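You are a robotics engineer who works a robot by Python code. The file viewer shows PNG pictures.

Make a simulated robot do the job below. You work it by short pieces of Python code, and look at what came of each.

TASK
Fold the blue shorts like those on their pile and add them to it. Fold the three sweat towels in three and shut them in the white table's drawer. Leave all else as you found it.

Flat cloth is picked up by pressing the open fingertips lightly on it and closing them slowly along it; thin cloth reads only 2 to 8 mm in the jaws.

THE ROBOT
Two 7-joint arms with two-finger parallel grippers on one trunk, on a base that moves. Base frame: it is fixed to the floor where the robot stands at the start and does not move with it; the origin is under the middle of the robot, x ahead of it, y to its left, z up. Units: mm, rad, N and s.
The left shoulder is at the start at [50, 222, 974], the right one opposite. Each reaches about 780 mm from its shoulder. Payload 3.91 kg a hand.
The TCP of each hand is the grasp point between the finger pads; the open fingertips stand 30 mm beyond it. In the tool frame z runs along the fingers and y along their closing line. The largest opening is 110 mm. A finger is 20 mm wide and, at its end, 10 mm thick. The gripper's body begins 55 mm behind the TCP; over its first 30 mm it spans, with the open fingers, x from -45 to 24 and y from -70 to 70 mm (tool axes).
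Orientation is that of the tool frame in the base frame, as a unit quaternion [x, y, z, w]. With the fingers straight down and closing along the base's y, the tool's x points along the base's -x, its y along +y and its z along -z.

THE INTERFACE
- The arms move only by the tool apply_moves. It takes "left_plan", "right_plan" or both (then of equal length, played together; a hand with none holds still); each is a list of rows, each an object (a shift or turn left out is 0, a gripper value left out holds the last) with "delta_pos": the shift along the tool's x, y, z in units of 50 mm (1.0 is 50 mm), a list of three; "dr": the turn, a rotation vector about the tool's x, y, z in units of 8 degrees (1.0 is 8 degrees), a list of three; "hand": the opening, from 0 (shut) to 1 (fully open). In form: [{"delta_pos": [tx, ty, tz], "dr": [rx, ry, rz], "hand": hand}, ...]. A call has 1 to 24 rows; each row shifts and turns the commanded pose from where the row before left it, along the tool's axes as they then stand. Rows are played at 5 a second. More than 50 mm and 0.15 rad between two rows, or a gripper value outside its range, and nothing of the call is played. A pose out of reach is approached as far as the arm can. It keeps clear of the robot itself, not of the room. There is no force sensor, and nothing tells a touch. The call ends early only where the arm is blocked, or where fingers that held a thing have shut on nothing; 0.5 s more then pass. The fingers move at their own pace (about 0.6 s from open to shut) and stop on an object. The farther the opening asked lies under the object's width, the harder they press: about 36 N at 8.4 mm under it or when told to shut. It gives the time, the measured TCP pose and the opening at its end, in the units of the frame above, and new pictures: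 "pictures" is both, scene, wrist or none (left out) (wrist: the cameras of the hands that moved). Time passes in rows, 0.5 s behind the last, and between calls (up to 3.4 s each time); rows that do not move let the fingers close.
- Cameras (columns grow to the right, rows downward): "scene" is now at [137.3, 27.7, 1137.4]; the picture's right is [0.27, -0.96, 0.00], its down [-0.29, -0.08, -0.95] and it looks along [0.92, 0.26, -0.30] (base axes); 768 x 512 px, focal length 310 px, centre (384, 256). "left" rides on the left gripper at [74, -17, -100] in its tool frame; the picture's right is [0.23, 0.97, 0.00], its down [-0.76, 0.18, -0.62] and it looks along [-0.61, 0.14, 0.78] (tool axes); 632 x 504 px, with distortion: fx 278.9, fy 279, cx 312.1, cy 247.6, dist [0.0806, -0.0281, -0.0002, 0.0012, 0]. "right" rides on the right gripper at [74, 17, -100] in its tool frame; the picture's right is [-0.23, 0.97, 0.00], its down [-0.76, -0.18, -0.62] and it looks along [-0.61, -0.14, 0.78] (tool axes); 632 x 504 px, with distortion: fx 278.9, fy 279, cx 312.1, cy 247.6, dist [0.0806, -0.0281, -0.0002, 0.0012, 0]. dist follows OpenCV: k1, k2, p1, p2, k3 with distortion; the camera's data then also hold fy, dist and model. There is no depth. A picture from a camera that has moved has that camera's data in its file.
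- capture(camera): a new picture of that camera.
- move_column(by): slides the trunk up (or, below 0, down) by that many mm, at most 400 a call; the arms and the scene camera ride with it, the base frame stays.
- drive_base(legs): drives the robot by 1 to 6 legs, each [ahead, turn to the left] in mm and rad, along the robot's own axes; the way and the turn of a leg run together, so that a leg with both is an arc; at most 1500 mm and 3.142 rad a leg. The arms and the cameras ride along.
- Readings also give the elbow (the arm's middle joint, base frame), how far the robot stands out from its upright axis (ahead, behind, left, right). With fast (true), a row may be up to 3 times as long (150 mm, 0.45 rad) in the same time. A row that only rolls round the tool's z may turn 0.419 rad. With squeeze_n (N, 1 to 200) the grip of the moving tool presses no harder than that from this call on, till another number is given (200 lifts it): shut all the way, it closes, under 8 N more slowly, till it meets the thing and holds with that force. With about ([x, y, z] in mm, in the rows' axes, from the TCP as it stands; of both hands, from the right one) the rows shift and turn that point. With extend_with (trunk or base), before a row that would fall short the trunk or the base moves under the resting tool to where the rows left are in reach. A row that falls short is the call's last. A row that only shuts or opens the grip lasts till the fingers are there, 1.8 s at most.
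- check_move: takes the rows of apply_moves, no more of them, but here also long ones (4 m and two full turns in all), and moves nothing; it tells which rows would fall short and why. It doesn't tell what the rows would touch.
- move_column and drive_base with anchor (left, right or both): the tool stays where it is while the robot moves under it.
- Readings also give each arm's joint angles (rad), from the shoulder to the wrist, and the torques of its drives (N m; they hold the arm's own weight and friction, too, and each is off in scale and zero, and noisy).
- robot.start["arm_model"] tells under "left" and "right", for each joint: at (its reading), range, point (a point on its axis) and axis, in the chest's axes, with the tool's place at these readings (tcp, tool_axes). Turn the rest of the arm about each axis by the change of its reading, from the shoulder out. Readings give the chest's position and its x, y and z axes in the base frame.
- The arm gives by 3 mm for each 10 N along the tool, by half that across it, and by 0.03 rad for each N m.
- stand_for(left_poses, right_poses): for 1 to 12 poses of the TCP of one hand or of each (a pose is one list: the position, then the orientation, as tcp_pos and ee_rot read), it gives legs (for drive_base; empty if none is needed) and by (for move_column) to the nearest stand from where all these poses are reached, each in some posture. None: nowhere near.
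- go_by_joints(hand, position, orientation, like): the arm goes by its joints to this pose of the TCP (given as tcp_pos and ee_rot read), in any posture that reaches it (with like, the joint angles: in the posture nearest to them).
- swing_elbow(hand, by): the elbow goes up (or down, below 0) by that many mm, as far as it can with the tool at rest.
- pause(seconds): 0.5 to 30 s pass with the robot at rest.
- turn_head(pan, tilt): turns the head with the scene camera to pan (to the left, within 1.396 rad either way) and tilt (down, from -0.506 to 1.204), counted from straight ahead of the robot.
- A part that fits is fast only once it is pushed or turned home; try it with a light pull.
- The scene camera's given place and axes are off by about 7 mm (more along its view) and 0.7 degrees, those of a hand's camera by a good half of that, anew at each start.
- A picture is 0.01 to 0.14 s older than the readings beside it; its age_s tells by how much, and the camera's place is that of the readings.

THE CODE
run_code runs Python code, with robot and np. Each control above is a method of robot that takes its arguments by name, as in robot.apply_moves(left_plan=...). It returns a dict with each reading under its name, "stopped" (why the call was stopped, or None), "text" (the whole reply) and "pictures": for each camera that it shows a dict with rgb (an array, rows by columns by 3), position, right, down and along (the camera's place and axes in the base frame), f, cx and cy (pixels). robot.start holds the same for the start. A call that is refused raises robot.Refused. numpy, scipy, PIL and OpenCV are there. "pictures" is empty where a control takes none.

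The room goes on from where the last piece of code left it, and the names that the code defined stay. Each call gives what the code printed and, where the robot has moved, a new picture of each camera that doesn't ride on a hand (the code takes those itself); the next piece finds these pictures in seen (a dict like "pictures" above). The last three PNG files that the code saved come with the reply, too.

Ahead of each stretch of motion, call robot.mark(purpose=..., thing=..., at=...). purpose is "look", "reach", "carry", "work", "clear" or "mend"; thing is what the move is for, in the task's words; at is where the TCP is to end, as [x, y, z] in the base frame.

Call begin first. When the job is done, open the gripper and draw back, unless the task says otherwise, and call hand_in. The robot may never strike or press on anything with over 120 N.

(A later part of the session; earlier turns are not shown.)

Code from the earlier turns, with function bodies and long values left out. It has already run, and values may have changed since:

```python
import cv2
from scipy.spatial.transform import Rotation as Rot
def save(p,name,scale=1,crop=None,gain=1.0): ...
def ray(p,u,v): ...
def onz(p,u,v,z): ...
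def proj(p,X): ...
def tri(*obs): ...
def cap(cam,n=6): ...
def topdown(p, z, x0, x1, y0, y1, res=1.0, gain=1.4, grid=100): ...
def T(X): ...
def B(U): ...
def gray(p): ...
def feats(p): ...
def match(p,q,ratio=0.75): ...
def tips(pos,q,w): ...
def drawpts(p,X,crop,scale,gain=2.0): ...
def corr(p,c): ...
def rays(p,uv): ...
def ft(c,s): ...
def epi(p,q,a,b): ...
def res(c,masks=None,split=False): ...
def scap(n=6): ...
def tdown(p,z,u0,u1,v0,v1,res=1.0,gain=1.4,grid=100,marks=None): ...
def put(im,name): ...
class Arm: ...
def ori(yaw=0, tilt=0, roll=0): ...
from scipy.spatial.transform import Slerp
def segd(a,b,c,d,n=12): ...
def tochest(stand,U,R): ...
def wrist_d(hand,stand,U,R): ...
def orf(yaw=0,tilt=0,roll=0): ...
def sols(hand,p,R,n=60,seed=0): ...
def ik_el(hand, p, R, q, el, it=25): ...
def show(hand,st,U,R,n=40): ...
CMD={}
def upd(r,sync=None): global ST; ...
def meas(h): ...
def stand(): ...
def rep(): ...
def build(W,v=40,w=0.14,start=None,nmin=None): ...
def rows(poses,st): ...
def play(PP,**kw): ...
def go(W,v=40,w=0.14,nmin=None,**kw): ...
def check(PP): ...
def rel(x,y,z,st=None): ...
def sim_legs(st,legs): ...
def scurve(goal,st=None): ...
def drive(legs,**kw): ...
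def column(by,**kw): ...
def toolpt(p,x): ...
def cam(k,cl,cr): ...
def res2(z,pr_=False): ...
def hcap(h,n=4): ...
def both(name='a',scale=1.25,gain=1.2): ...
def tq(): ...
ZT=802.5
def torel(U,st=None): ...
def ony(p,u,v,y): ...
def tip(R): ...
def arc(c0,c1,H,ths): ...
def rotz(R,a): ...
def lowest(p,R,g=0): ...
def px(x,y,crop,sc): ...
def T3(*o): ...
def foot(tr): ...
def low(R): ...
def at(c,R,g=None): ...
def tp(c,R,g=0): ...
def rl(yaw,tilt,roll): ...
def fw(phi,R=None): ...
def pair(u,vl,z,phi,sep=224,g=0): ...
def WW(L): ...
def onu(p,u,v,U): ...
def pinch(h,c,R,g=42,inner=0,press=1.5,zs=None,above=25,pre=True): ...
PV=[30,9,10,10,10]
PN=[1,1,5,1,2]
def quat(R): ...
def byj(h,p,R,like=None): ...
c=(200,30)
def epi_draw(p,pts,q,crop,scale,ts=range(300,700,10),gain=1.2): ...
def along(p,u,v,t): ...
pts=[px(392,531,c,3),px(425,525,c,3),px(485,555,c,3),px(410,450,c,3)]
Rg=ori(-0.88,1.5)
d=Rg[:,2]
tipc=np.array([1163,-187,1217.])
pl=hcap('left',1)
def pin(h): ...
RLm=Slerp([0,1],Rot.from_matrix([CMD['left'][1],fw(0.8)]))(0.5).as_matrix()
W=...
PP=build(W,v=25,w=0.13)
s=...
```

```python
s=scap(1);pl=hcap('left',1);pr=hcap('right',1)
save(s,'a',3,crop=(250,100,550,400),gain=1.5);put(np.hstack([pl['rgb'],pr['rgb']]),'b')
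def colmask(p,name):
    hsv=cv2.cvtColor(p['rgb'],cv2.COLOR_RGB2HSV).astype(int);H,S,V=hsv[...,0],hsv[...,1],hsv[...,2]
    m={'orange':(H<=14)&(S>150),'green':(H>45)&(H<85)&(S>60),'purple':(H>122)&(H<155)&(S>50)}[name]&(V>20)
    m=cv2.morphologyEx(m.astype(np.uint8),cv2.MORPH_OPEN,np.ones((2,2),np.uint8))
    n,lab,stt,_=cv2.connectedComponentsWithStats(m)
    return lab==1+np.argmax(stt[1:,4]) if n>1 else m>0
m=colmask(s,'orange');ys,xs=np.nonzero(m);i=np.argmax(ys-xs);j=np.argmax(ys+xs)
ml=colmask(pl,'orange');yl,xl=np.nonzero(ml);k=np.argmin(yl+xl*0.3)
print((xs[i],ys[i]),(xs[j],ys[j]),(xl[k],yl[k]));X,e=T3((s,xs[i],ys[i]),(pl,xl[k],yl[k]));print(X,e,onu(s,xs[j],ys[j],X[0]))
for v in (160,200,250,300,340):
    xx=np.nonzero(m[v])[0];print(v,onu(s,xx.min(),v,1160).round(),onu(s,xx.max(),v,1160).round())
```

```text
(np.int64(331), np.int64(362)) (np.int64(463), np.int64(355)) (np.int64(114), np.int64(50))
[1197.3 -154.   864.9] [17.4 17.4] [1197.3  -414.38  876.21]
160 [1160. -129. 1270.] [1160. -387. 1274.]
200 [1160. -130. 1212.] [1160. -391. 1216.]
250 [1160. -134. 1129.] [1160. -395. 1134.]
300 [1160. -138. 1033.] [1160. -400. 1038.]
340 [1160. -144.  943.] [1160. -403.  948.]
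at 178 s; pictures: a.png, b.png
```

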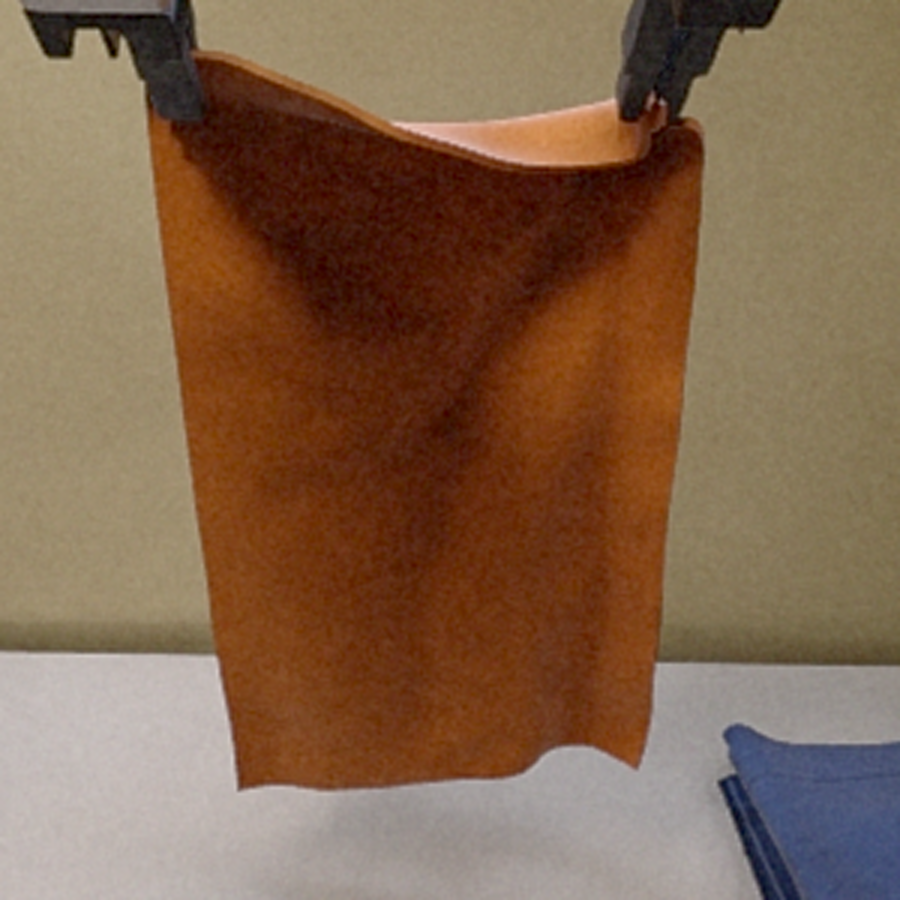

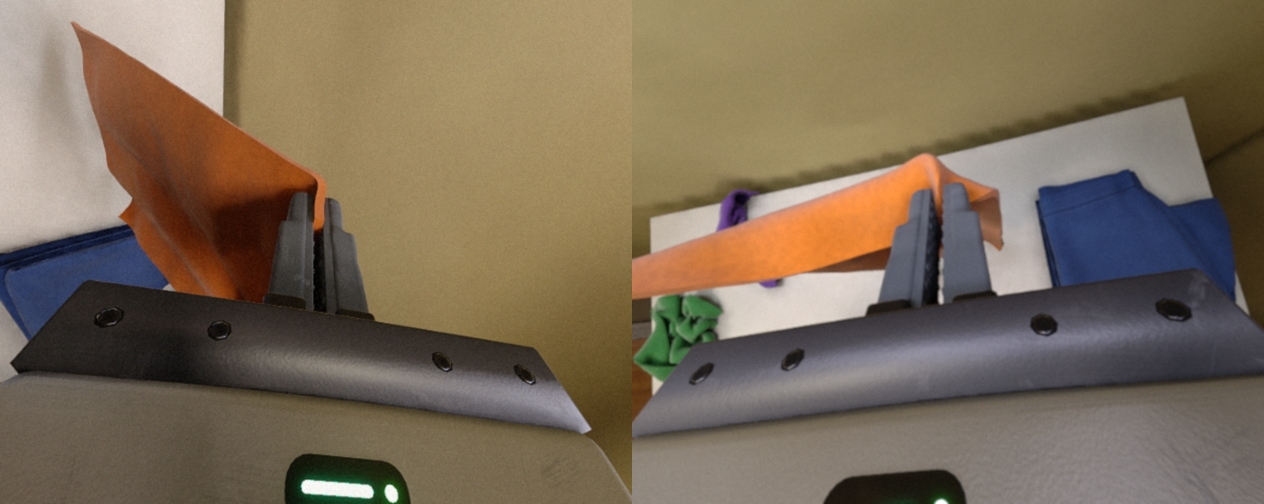

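```python
print(T3((s,329.5,363),(pl,74,22)))
def pr2(u,z,phi,vl=-148,sep=204,g=0): return tp((u,vl,z),fw(phi),g),tp((u,vl-sep,z),orf(0,phi),g)
W=WW([pr2(1128,ZT+425,0.8),pr2(1080,ZT+398,0.7),pr2(970,ZT+280,0.3),pr2(860,ZT+165,-0.1),pr2(805,ZT+112,-0.3)])
PP=build(W,v=[30,20,28,28,22])
if 'every row' in check(PP)['text']:
    robot.mark(purpose='work',thing='the orange sweat towel',at=B(W['left'][-1][0]).tolist())
    play(PP);rep();upd(robot.turn_head(pan=0,tilt=0.95))
    s=scap(3);put(tdown(s,805,700,1250,-500,0,0.6,grid=50),'b');both('a')
```

```text
(array([1164.8, -142.6,  880.8]), array([0.5, 0.5]))
20 rows: every row is in reach
t 182.0 stopped None stand [ 553.16 -249.16    0.01 1198.  ]
  left [ 812.8 -148.7  940.4] err [-0.4 -0.7 -0.8] rot err 0.004 grip 2.7 q [ 1.28  0.64 -1.55  2.19  1.58 -1.59 -0.03] el [ 840.  138. 1126.]
  right [ 812.3 -351.6  941.6] err [-1.   0.4  0.4] rot err 0.006 grip 4.8 q [ 1.24  0.68 -1.51  2.21 -1.57  1.61  1.54] el [ 838. -639. 1119.]
at 183 s; pictures: scene, b.png, a.png
```

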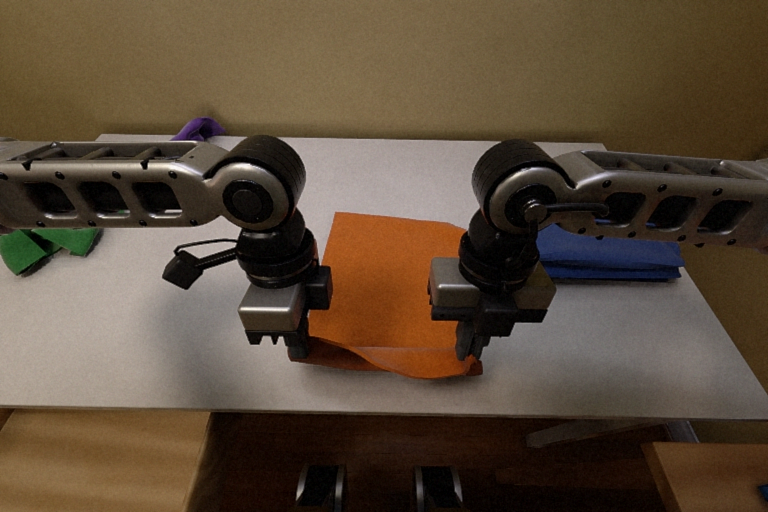

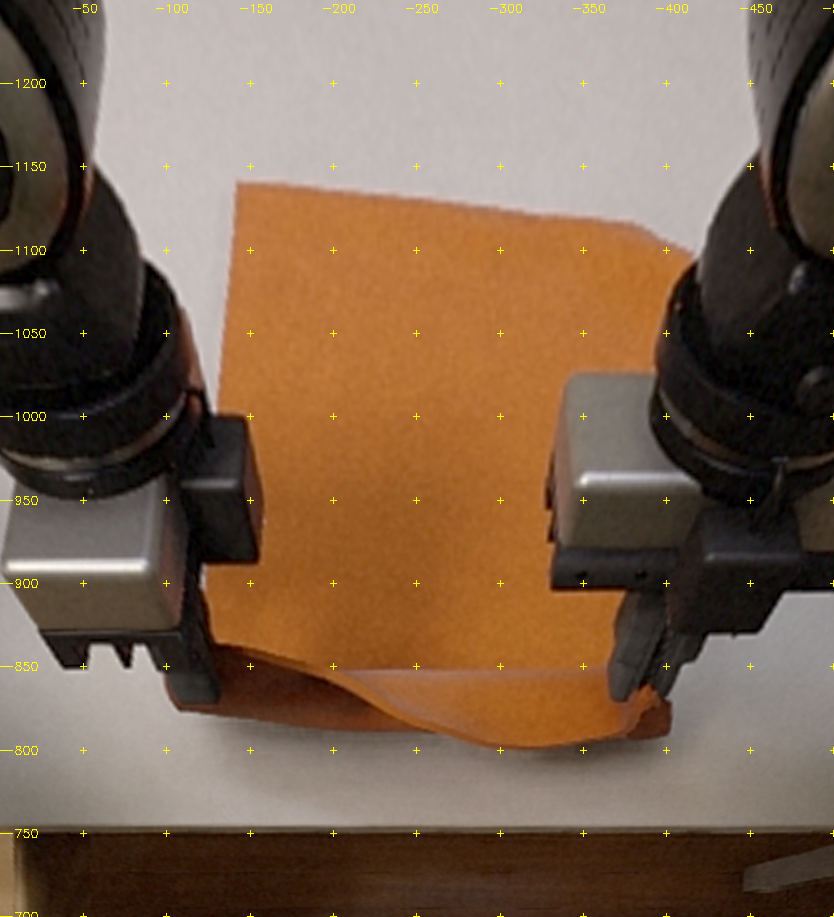

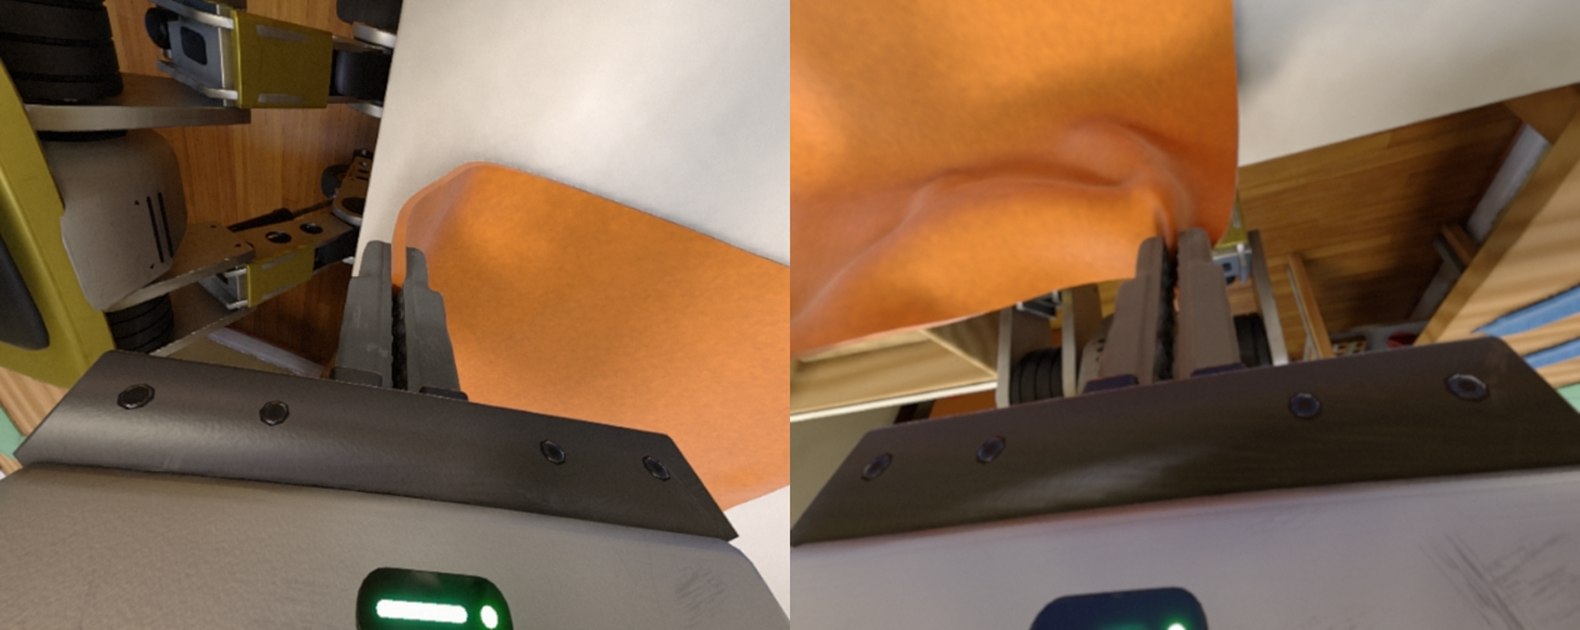

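```python
def pr3(cl,cr,z,phi,yaw=0,g=0):
    Z=Rot.from_euler('z',yaw).as_matrix()
    return tp((cl[0],cl[1],z),Z@fw(phi),g),tp((cr[0],cr[1],z),Z@orf(0,phi),g)
W=WW([pr3((845,-138),(838,-345),ZT+105,-0.4,-0.04),pr3((905,-136),(895,-344),ZT+65,-0.6,-0.08),pr3((947,-138),(936,-346),ZT+22,-0.72,-0.09)])
print(lowest(*W['left'][-1][:2],22),lowest(*W['right'][-1][:2],22))
PP=build(W,v=18)
if 'every row' in check(PP)['text']:
    robot.mark(purpose='work',thing='the orange sweat towel',at=B(W['left'][-1][0]).tolist())
    play(PP);rep()
    s=scap(3);put(tdown(s,808,700,1250,-500,0,0.6,grid=50),'b');both('a')
```

```text
(np.float64(809.1), np.float64(840.7), np.float64(886.8)) (np.float64(816.4), np.float64(871.1), np.float64(844.0))
11 rows: every row is in reach
t 186.1 stopped None stand [ 553.06 -249.17    0.01 1198.1 ]
  left [ 965.  -140.2  845.1] err [-0.4 -0.5 -0.5] rot err 0.007 grip 2.7 q [ 1.17  0.2  -1.59  0.9   1.74 -1.84 -0.94] el [ 873.   16. 1083.]
  right [ 953.2 -347.   847.2] err [-1.2  0.6  1.6] rot err 0.004 grip 4.8 q [ 1.13  0.3  -1.52  1.03 -1.36  1.77  0.84] el [ 869. -538. 1076.]
at 187 s; pictures: scene, b.png, a.png
```

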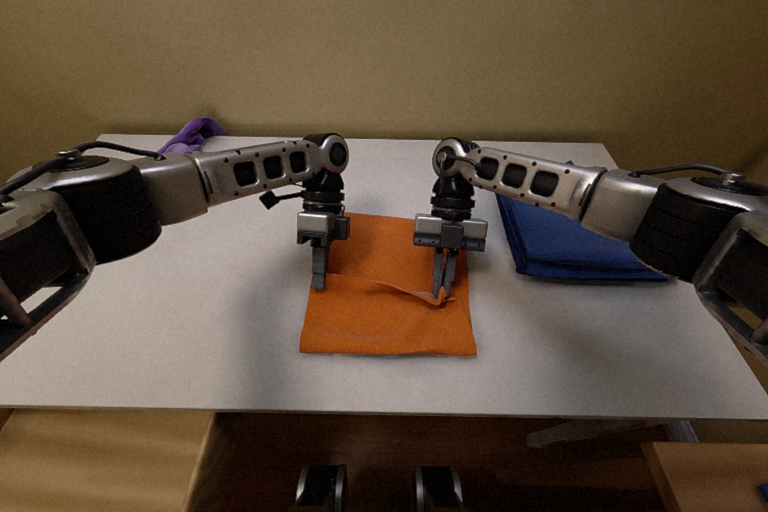

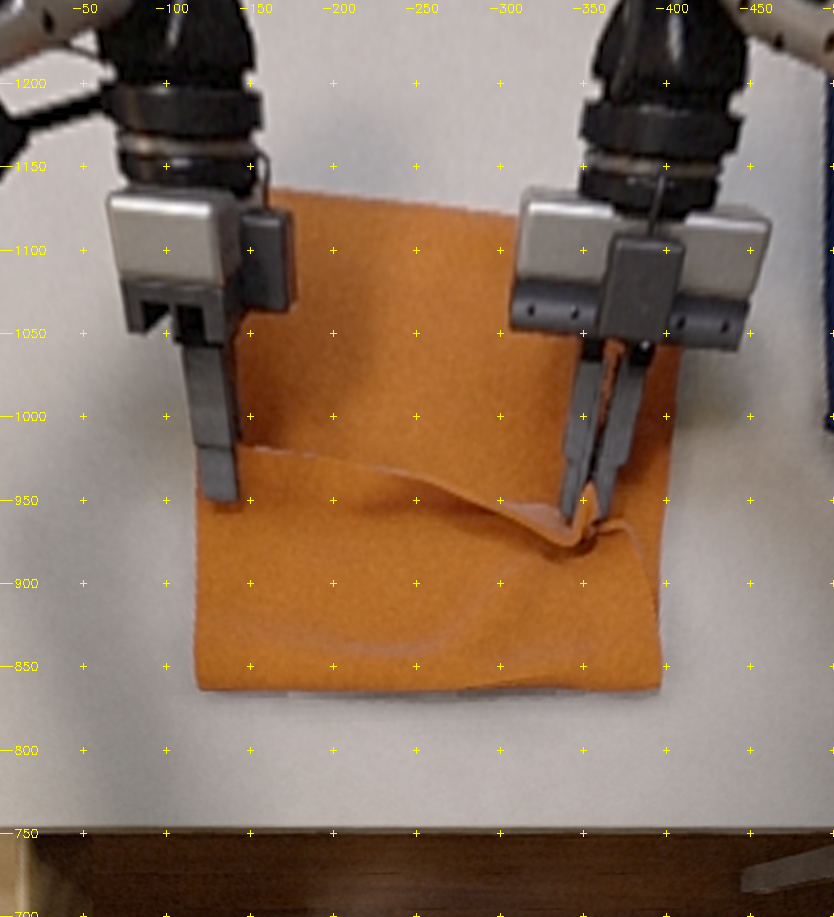

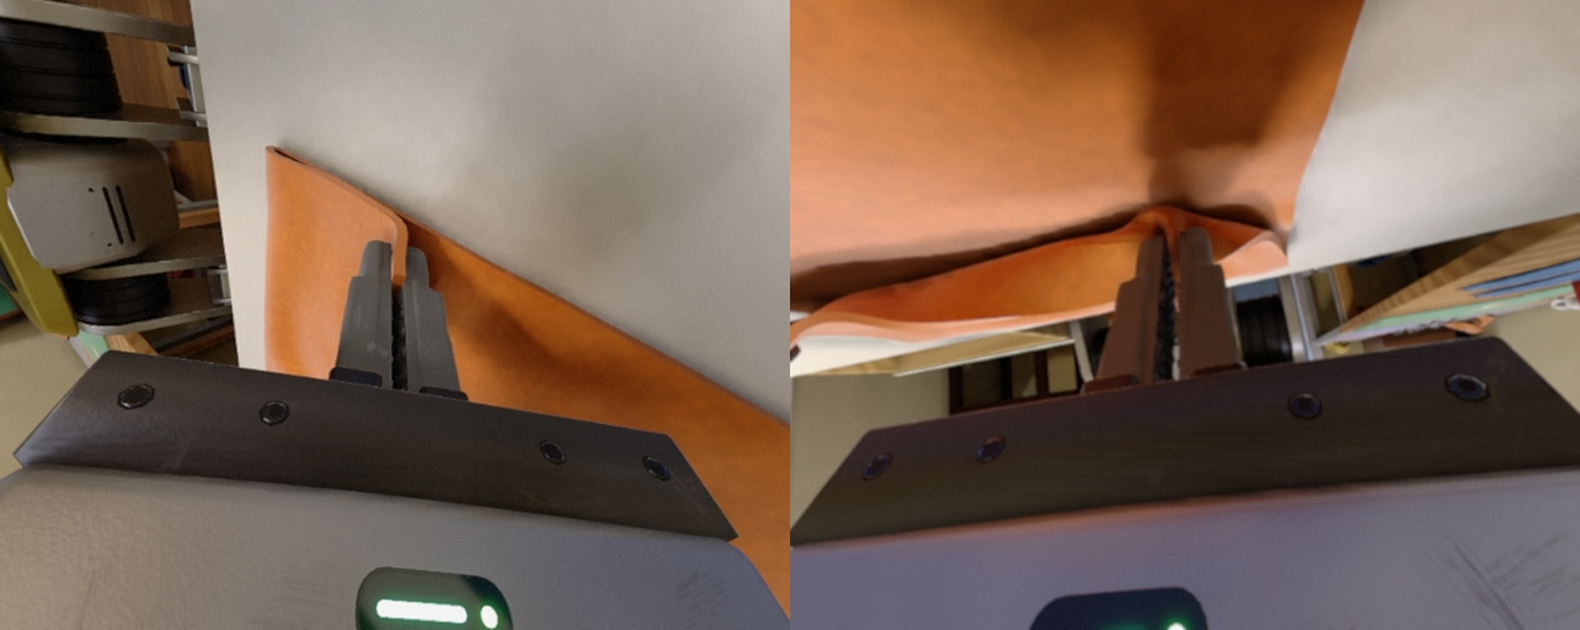

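```python
W=WW([pr3((900,-136),(868,-344),ZT+70,-0.6,-0.09),pr3((835,-132),(795,-340),ZT+112,-0.45,-0.1),pr3((895,-134),(845,-342),ZT+68,-0.6,-0.1),pr3((947,-138),(893,-346),ZT+24,-0.72,-0.1)])
PP=build(W,v=20)
if 'every row' in check(PP)['text']:
    robot.mark(purpose='mend',thing='the orange sweat towel',at=B(W['left'][-1][0]).tolist())
    play(PP);rep()
    s=scap(3);put(tdown(s,808,700,1250,-500,0,0.6,grid=50),'b');both('a')
```

```text
17 rows: every row is in reach
t 190.4 stopped None stand [ 553.16 -249.16    0.01 1198.  ]
  left [ 965.2 -140.9  847. ] err [-0.2 -1.1 -0.6] rot err 0.006 grip 2.7 q [ 1.18  0.2  -1.6   0.89  1.74 -1.84 -0.94] el [ 875.   14. 1085.]
  right [ 910.4 -346.9  848.6] err [-1.   0.9  1. ] rot err 0.001 grip 4.8 q [ 1.09  0.42 -1.52  1.3  -1.35  1.71  1.  ] el [ 856. -571. 1070.]
at 191 s; pictures: scene, b.png, a.png
```

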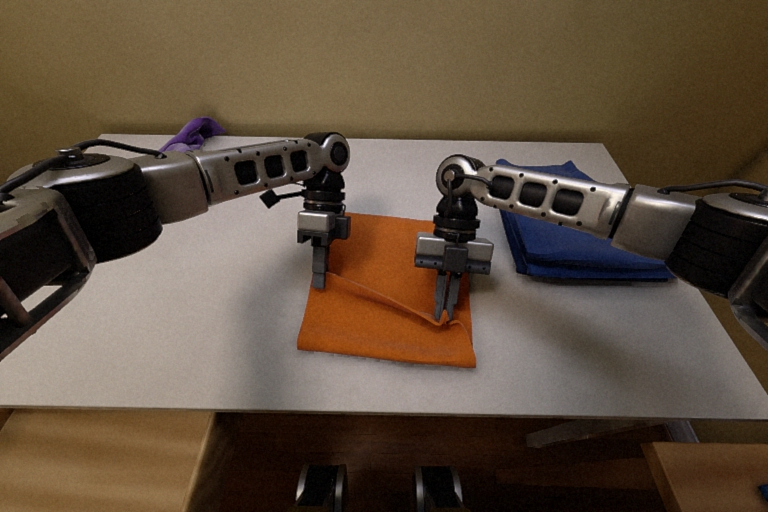

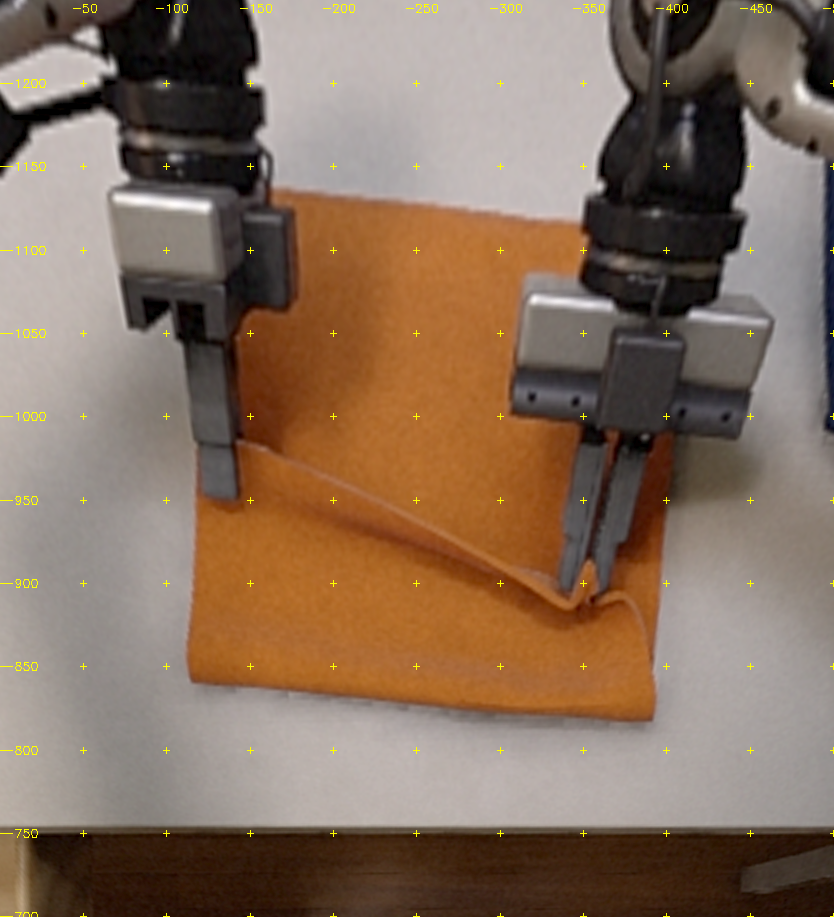

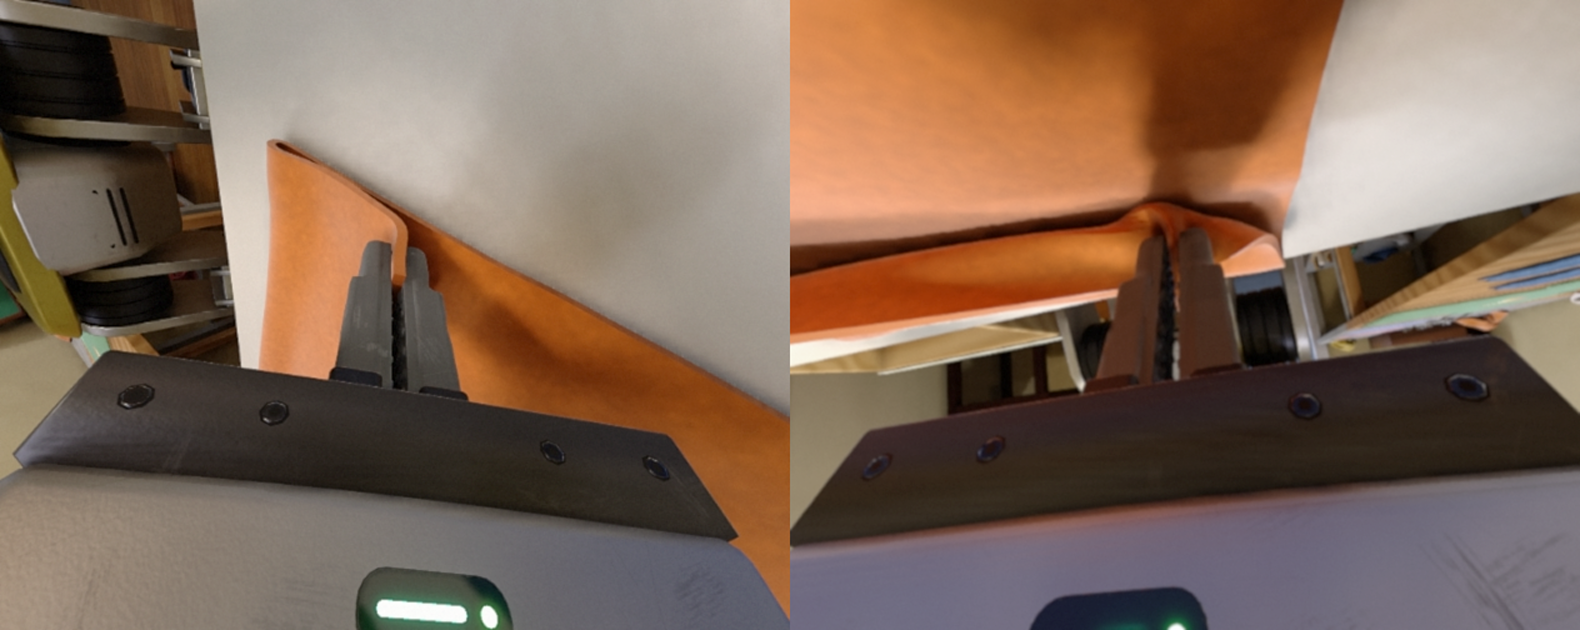

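```python
pL,pR=CMD['left'][0],CMD['right'][0]
RF=orf(np.pi/2-0.09,0)
PP=build({'left':[(pL+[0,0,5],None,20),(pL+[35,0,28],None,24),((1070,-150,915),Rot.from_euler('z',-0.09).as_matrix()@fw(-0.3),32),((1118,-157,895),RF,38)],
          'right':[(pR+[2,0,3],None,26),(pR+[40,0,25],None,30),((1040,-360,925),orf(0.7,-0.3),34),((1100,-372,895),RF,38)]},v=[10,18,35,35],nmin=[2,1,1,1])
if 'every row' in check(PP)['text']:
    robot.mark(purpose='reach',thing='the orange sweat towel',at=B([1118,-157,895]).tolist())
    play(PP);rep()
    s=scap(3);put(tdown(s,808,700,1250,-500,0,0.6,grid=50),'b');pl,pr=both('a')
    put(np.hstack([tdown(pl,805,950,1200,-300,-50,0.4,grid=50),tdown(pr,805,950,1200,-500,-250,0.4,grid=50)]),'c')
```

```text
17 rows: every row is in reach
t 194.6 stopped None stand [ 553.16 -249.16    0.01 1198.3 ]
  left [1118.2 -157.2  895. ] err [ 0.2 -0.2  0. ] rot err 0.003 grip 38.7 q [ 1.38  0.19 -1.62  0.9   1.47 -1.39 -0.94] el [ 892.   12. 1140.]
  right [1099.3 -372.1  895.2] err [-0.7 -0.1  0.2] rot err 0.003 grip 38.7 q [ 1.34  0.37 -1.56  1.13 -1.73  1.41 -0.71] el [ 883. -557. 1133.]
at 195 s; pictures: scene, b.png, a.png, c.png
```

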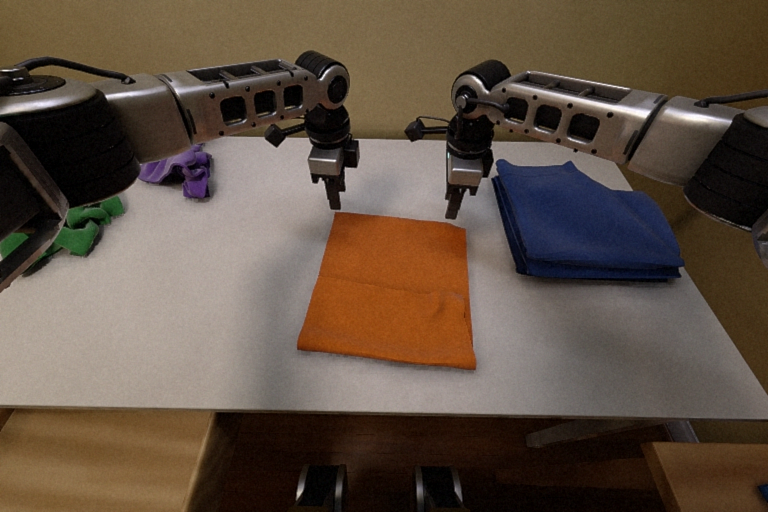

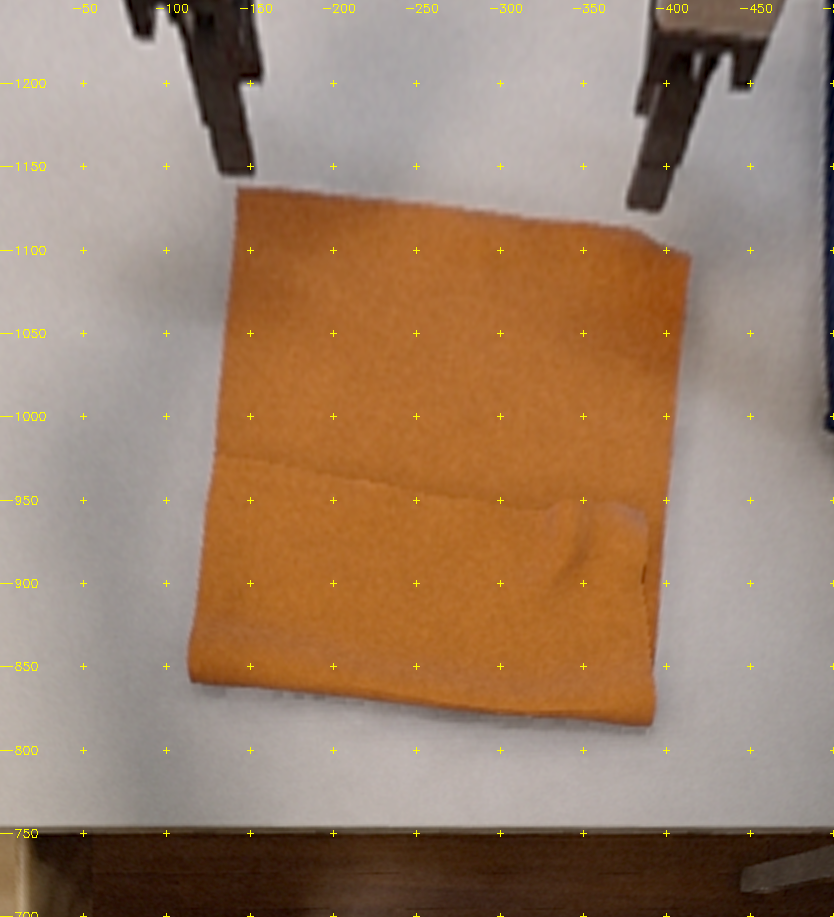

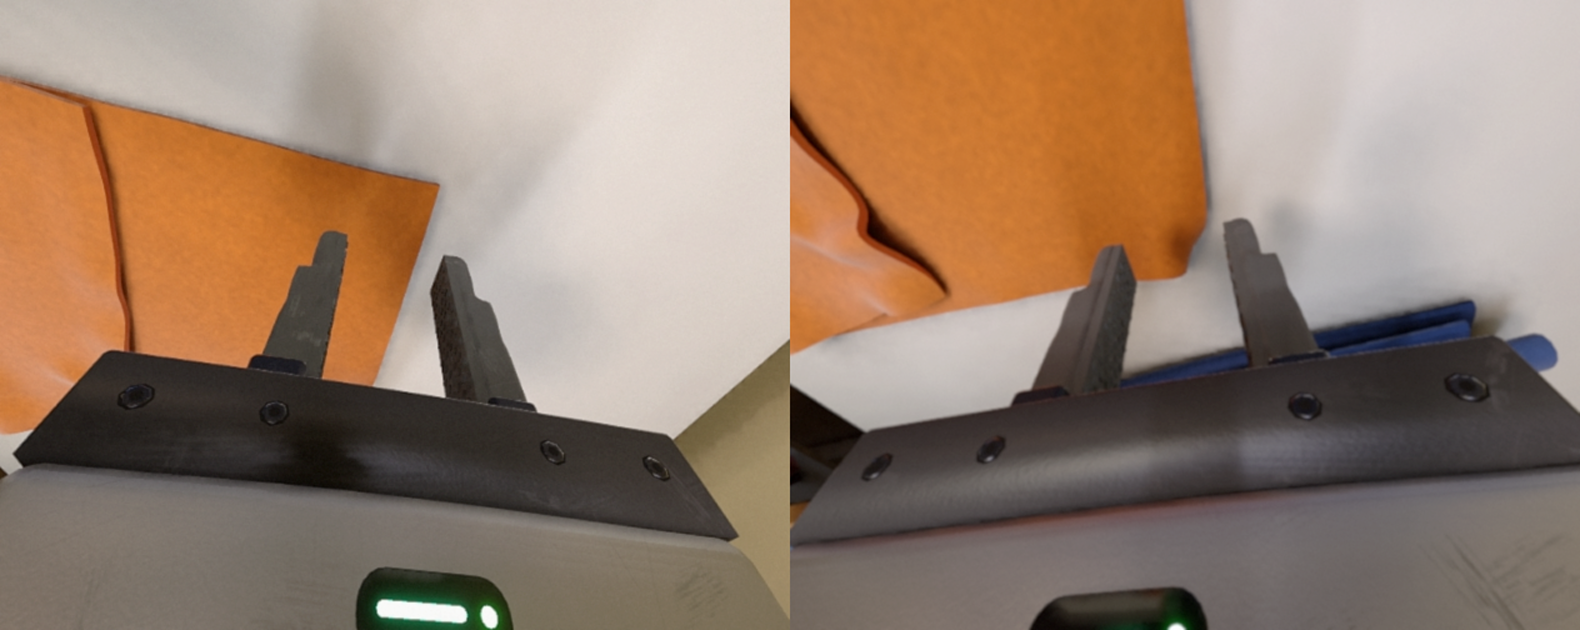

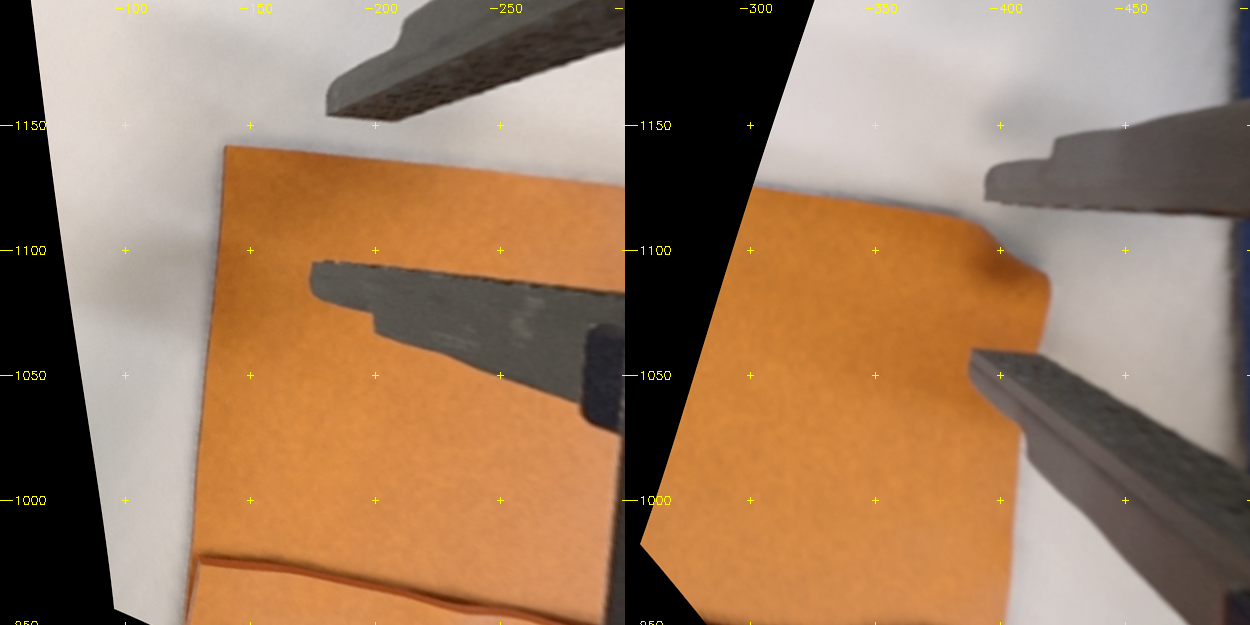

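```python
robot.mark(purpose='reach',thing='the orange sweat towel',at=B([1120,-157,832]).tolist())
go({'left':pinch('left',(1127,-157),RF,32,inner=-1),'right':pinch('right',(1101,-380),RF,32,inner=-1)},v=PV,nmin=PN);rep();both('a')
```

```text
t 198.1 stopped None stand [ 553.16 -249.16    0.01 1198.3 ]
  left [1116.4 -156.3  834.2] err [ 1.3 -0.4  1.7] rot err 0.009 grip 3.9 q [ 1.26  0.14 -1.62  0.77  1.42 -1.28 -1.  ] el [ 884.   -3. 1107.]
  right [1088.7 -378.2  834.1] err [-0.5  0.7  1.6] rot err 0.006 grip 4.2 q [ 1.24  0.36 -1.59  1.09 -1.78  1.29 -0.72] el [ 875. -556. 1105.]
at 198 s; pictures: scene, a.png
```

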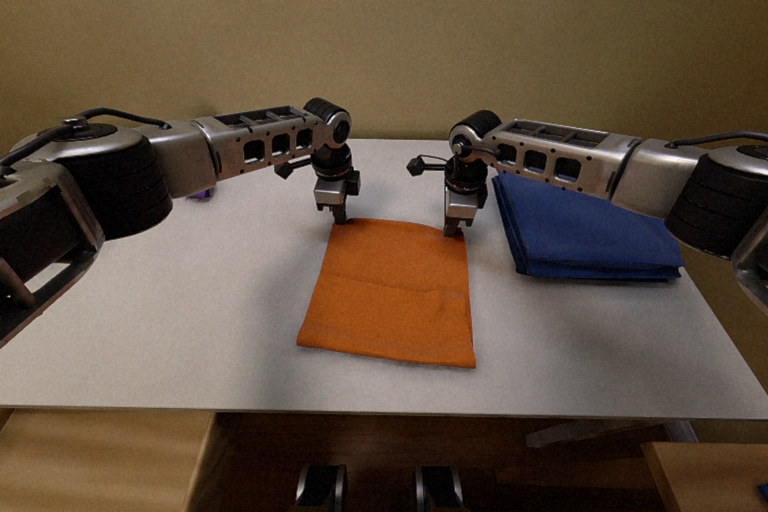

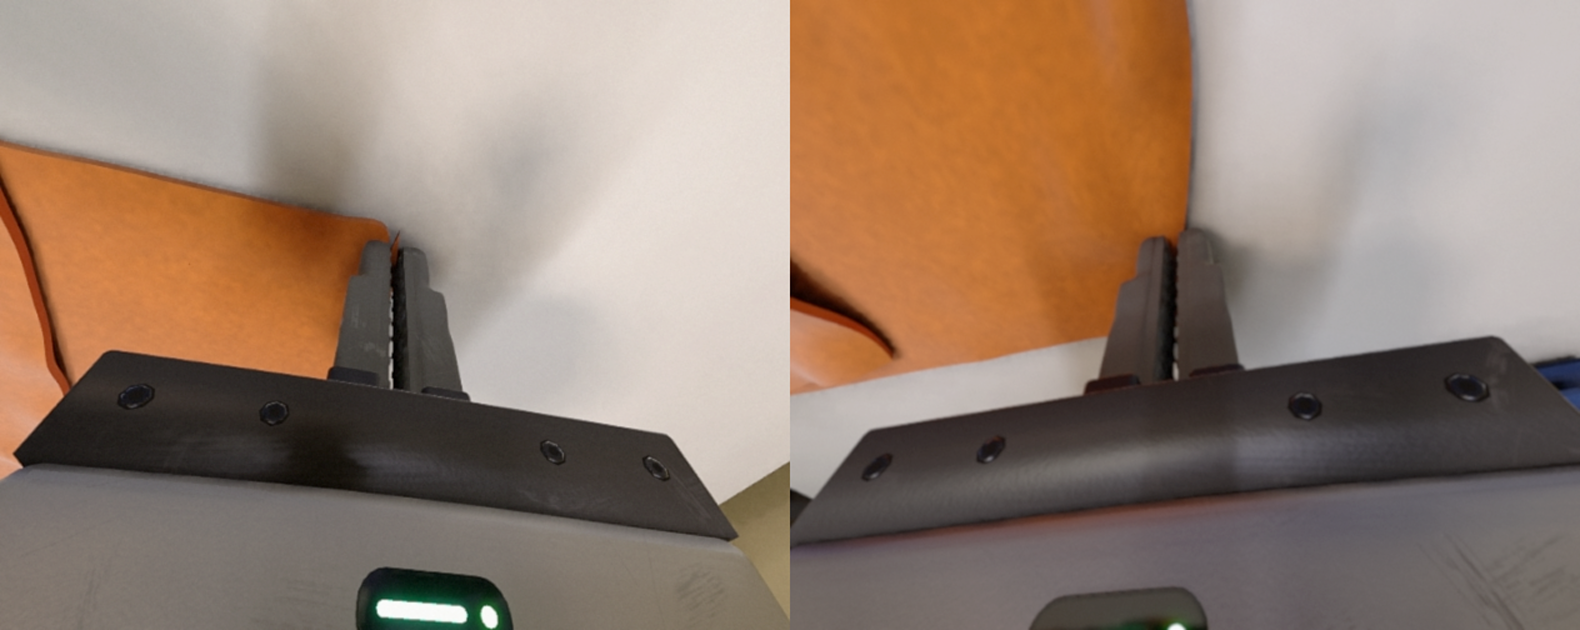

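```python
def fold2(c0,c1,yaw,H=95,phi1=0.8,zend=27):
    Z=Rot.from_euler('z',yaw).as_matrix();W={}
    for h in c0:
        P=arc([*c0[h],ZT+3],[*c1[h],ZT+zend],H,np.radians([25,60,95,130,160,180]))
        W[h]=[tp(p,Z@fw(phi1*f)) for p,f in zip(P,[0.05,0.25,0.5,0.75,0.95,1])]
    return W
W=fold2({h:pin(h)[:2] for h in CMD},{'left':(877,-135),'right':(853,-357)},-0.09)
PP=build(W,v=22)
if 'every row' in check(PP)['text']:
    robot.mark(purpose='work',thing='the orange sweat towel',at=B(W['left'][-1][0]).tolist())
    play(PP);rep()
    s=scap(3);put(tdown(s,812,700,1250,-500,0,0.6,grid=50),'b');pl,pr=both('a')
```

```text
17 rows: every row is in reach
t 202.0 stopped None stand [ 553.16 -249.16    0.01 1198.4 ]
  left [ 857.1 -133.6  848.5] err [ 0.1 -0.5 -0.5] rot err 0.007 grip 3.0 q [ 1.07  0.62 -2.16  2.34 -0.12 -1.61  0.39] el [ 816.  136. 1068.]
  right [ 832.3 -354.8  849.4] err [-0.7  0.4  0.4] rot err 0.005 grip 3.9 q [ 1.36  0.16 -2.48  2.33 -2.86  1.82  1.06] el [ 891. -505. 1120.]
at 202 s; pictures: scene, b.png, a.png
```

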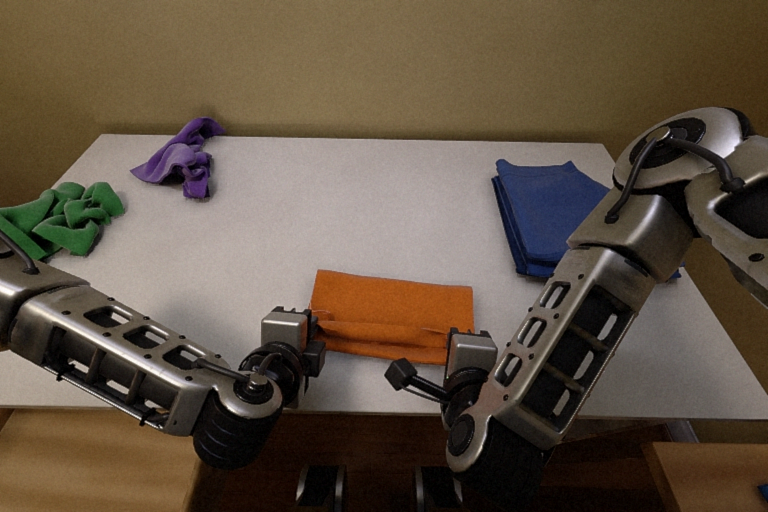

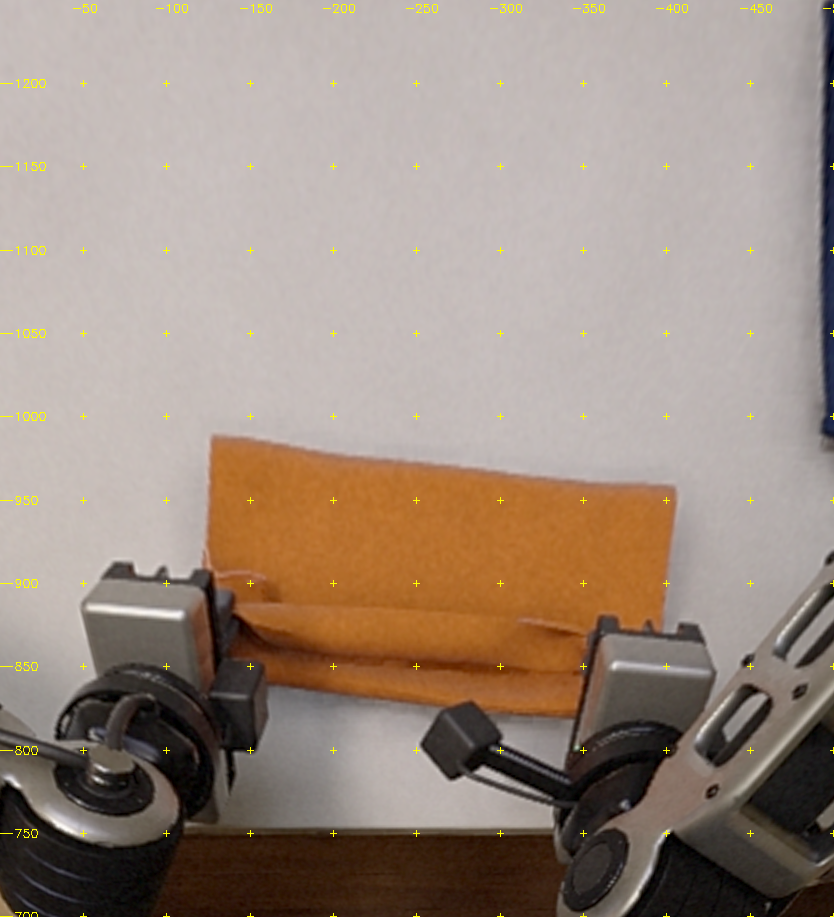

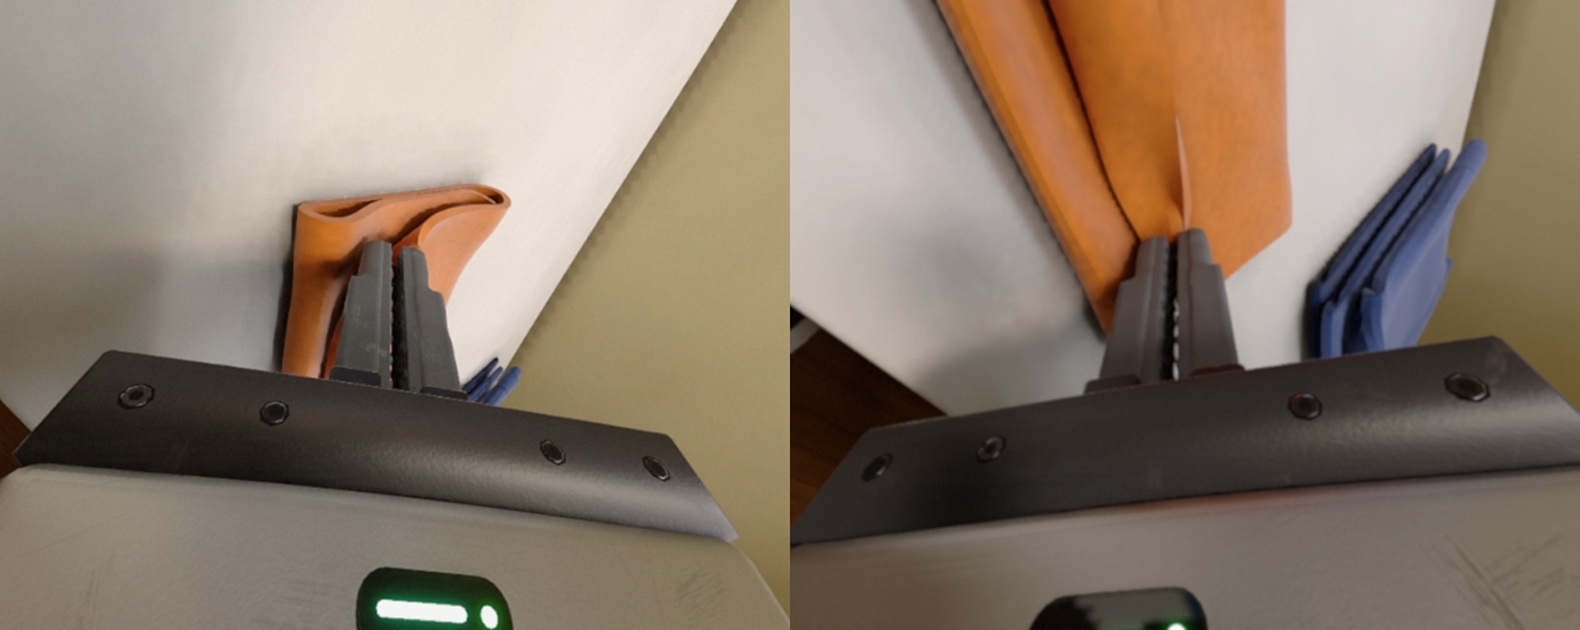

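```python
pL,pR=CMD['left'][0],CMD['right'][0]
Z=Rot.from_euler('z',-0.09).as_matrix()
PP=build({'left':[(pL+[-2,0,7],None,24),(pL+[-30,2,22],Z@fw(0.7),28),((865,-115,925),Z@fw(0.3),50),((912,-132,915),RF,60)],
          'right':[(pR+[-2,0,7],None,24),(pR+[-30,2,22],Z@fw(0.7),28),((845,-372,925),Z@fw(0.3),50),((888,-382,915),RF,60)]},v=[10,15,30,30],w=0.12,nmin=[2,1,1,1])
if 'every row' in check(PP)['text']:
    robot.mark(purpose='reach',thing='the orange sweat towel',at=B([912,-132,915]).tolist())
    play(PP);rep()
    s=scap(3);put(tdown(s,812,700,1100,-500,0,0.5,grid=50),'b');pl,pr=both('a')
```

```text
10 rows: left hand would fall short: row 6 (row 6: joint 4 at its end (1 is at the shoulder); short by 23.0 mm and 0.105 rad; another posture of the arm reaches the last pose; with extend_with the robot looks for a place from which the rows are in reach)
right hand would fall short: row 3, 4 (row 3: the arm would meet the robot's body; short by 4.0 mm and 0.017 rad; another posture of the arm reaches the last pose; with extend_with the robot looks for a place from which the rows are in reach)
at 202 s; pictures: scene
```

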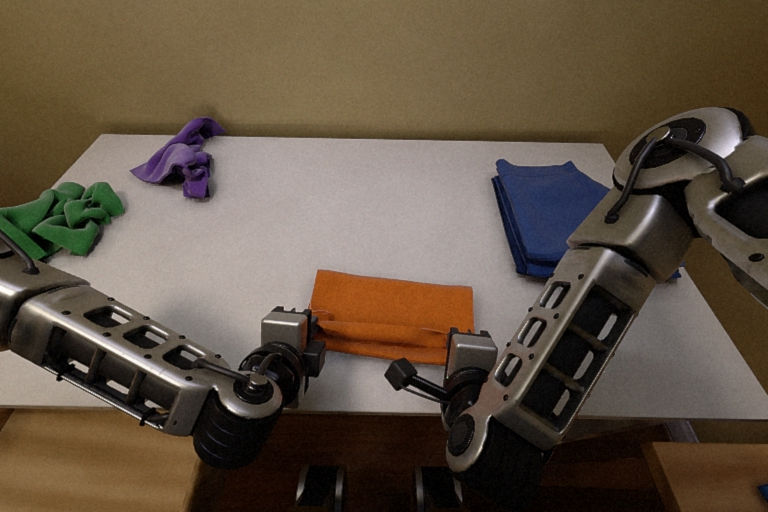

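```python
cl,cr=pin('left'),pin('right')
RLe,RRe=ori(-0.09,0),orf(-0.09,0)
PP=build({'left':[tp(cl+[-3,0,7],Z@fw(0.78),24),tp(cl+[-32,2,16],Z@fw(0.55),28),tp((865,-120,885),orf(np.pi/2+0.35,0.0)@np.eye(3),40),((912,-135,915),RLe,52)],
          'right':[tp(cr+[-3,0,7],Z@fw(0.78),24),tp(cr+[-32,2,16],Z@fw(0.55),28),tp((845,-365,885),orf(np.pi/2-0.5,0),40),((888,-380,915),RRe,52)]},v=[10,15,30,30],w=0.13,nmin=[2,1,1,1])
if 'every row' in check(PP)['text']:
    robot.mark(purpose='reach',thing='the orange sweat towel',at=B([912,-135,915]).tolist())
    play(PP);rep()
    s=scap(3);put(tdown(s,812,700,1100,-500,0,0.5,grid=50),'b');pl,pr=both('a')
```

```text
19 rows: every row is in reach
t 206.1 stopped None stand [ 553.16 -249.16    0.01 1198.  ]
  left [ 912.2 -134.4  914.8] err [ 0.2  0.6 -0.2] rot err 0.005 grip 52.2 q [ 1.21  0.66 -1.49  2.03  1.25 -1.57  1.27] el [ 832.  143. 1111.]
  right [ 887.1 -379.4  915.8] err [-0.9  0.6  0.8] rot err 0.005 grip 51.9 q [ 1.57  0.72 -1.92  2.16 -1.77  1.28  1.57] el [ 842. -651. 1192.]
at 206 s; pictures: scene, b.png, a.png
```

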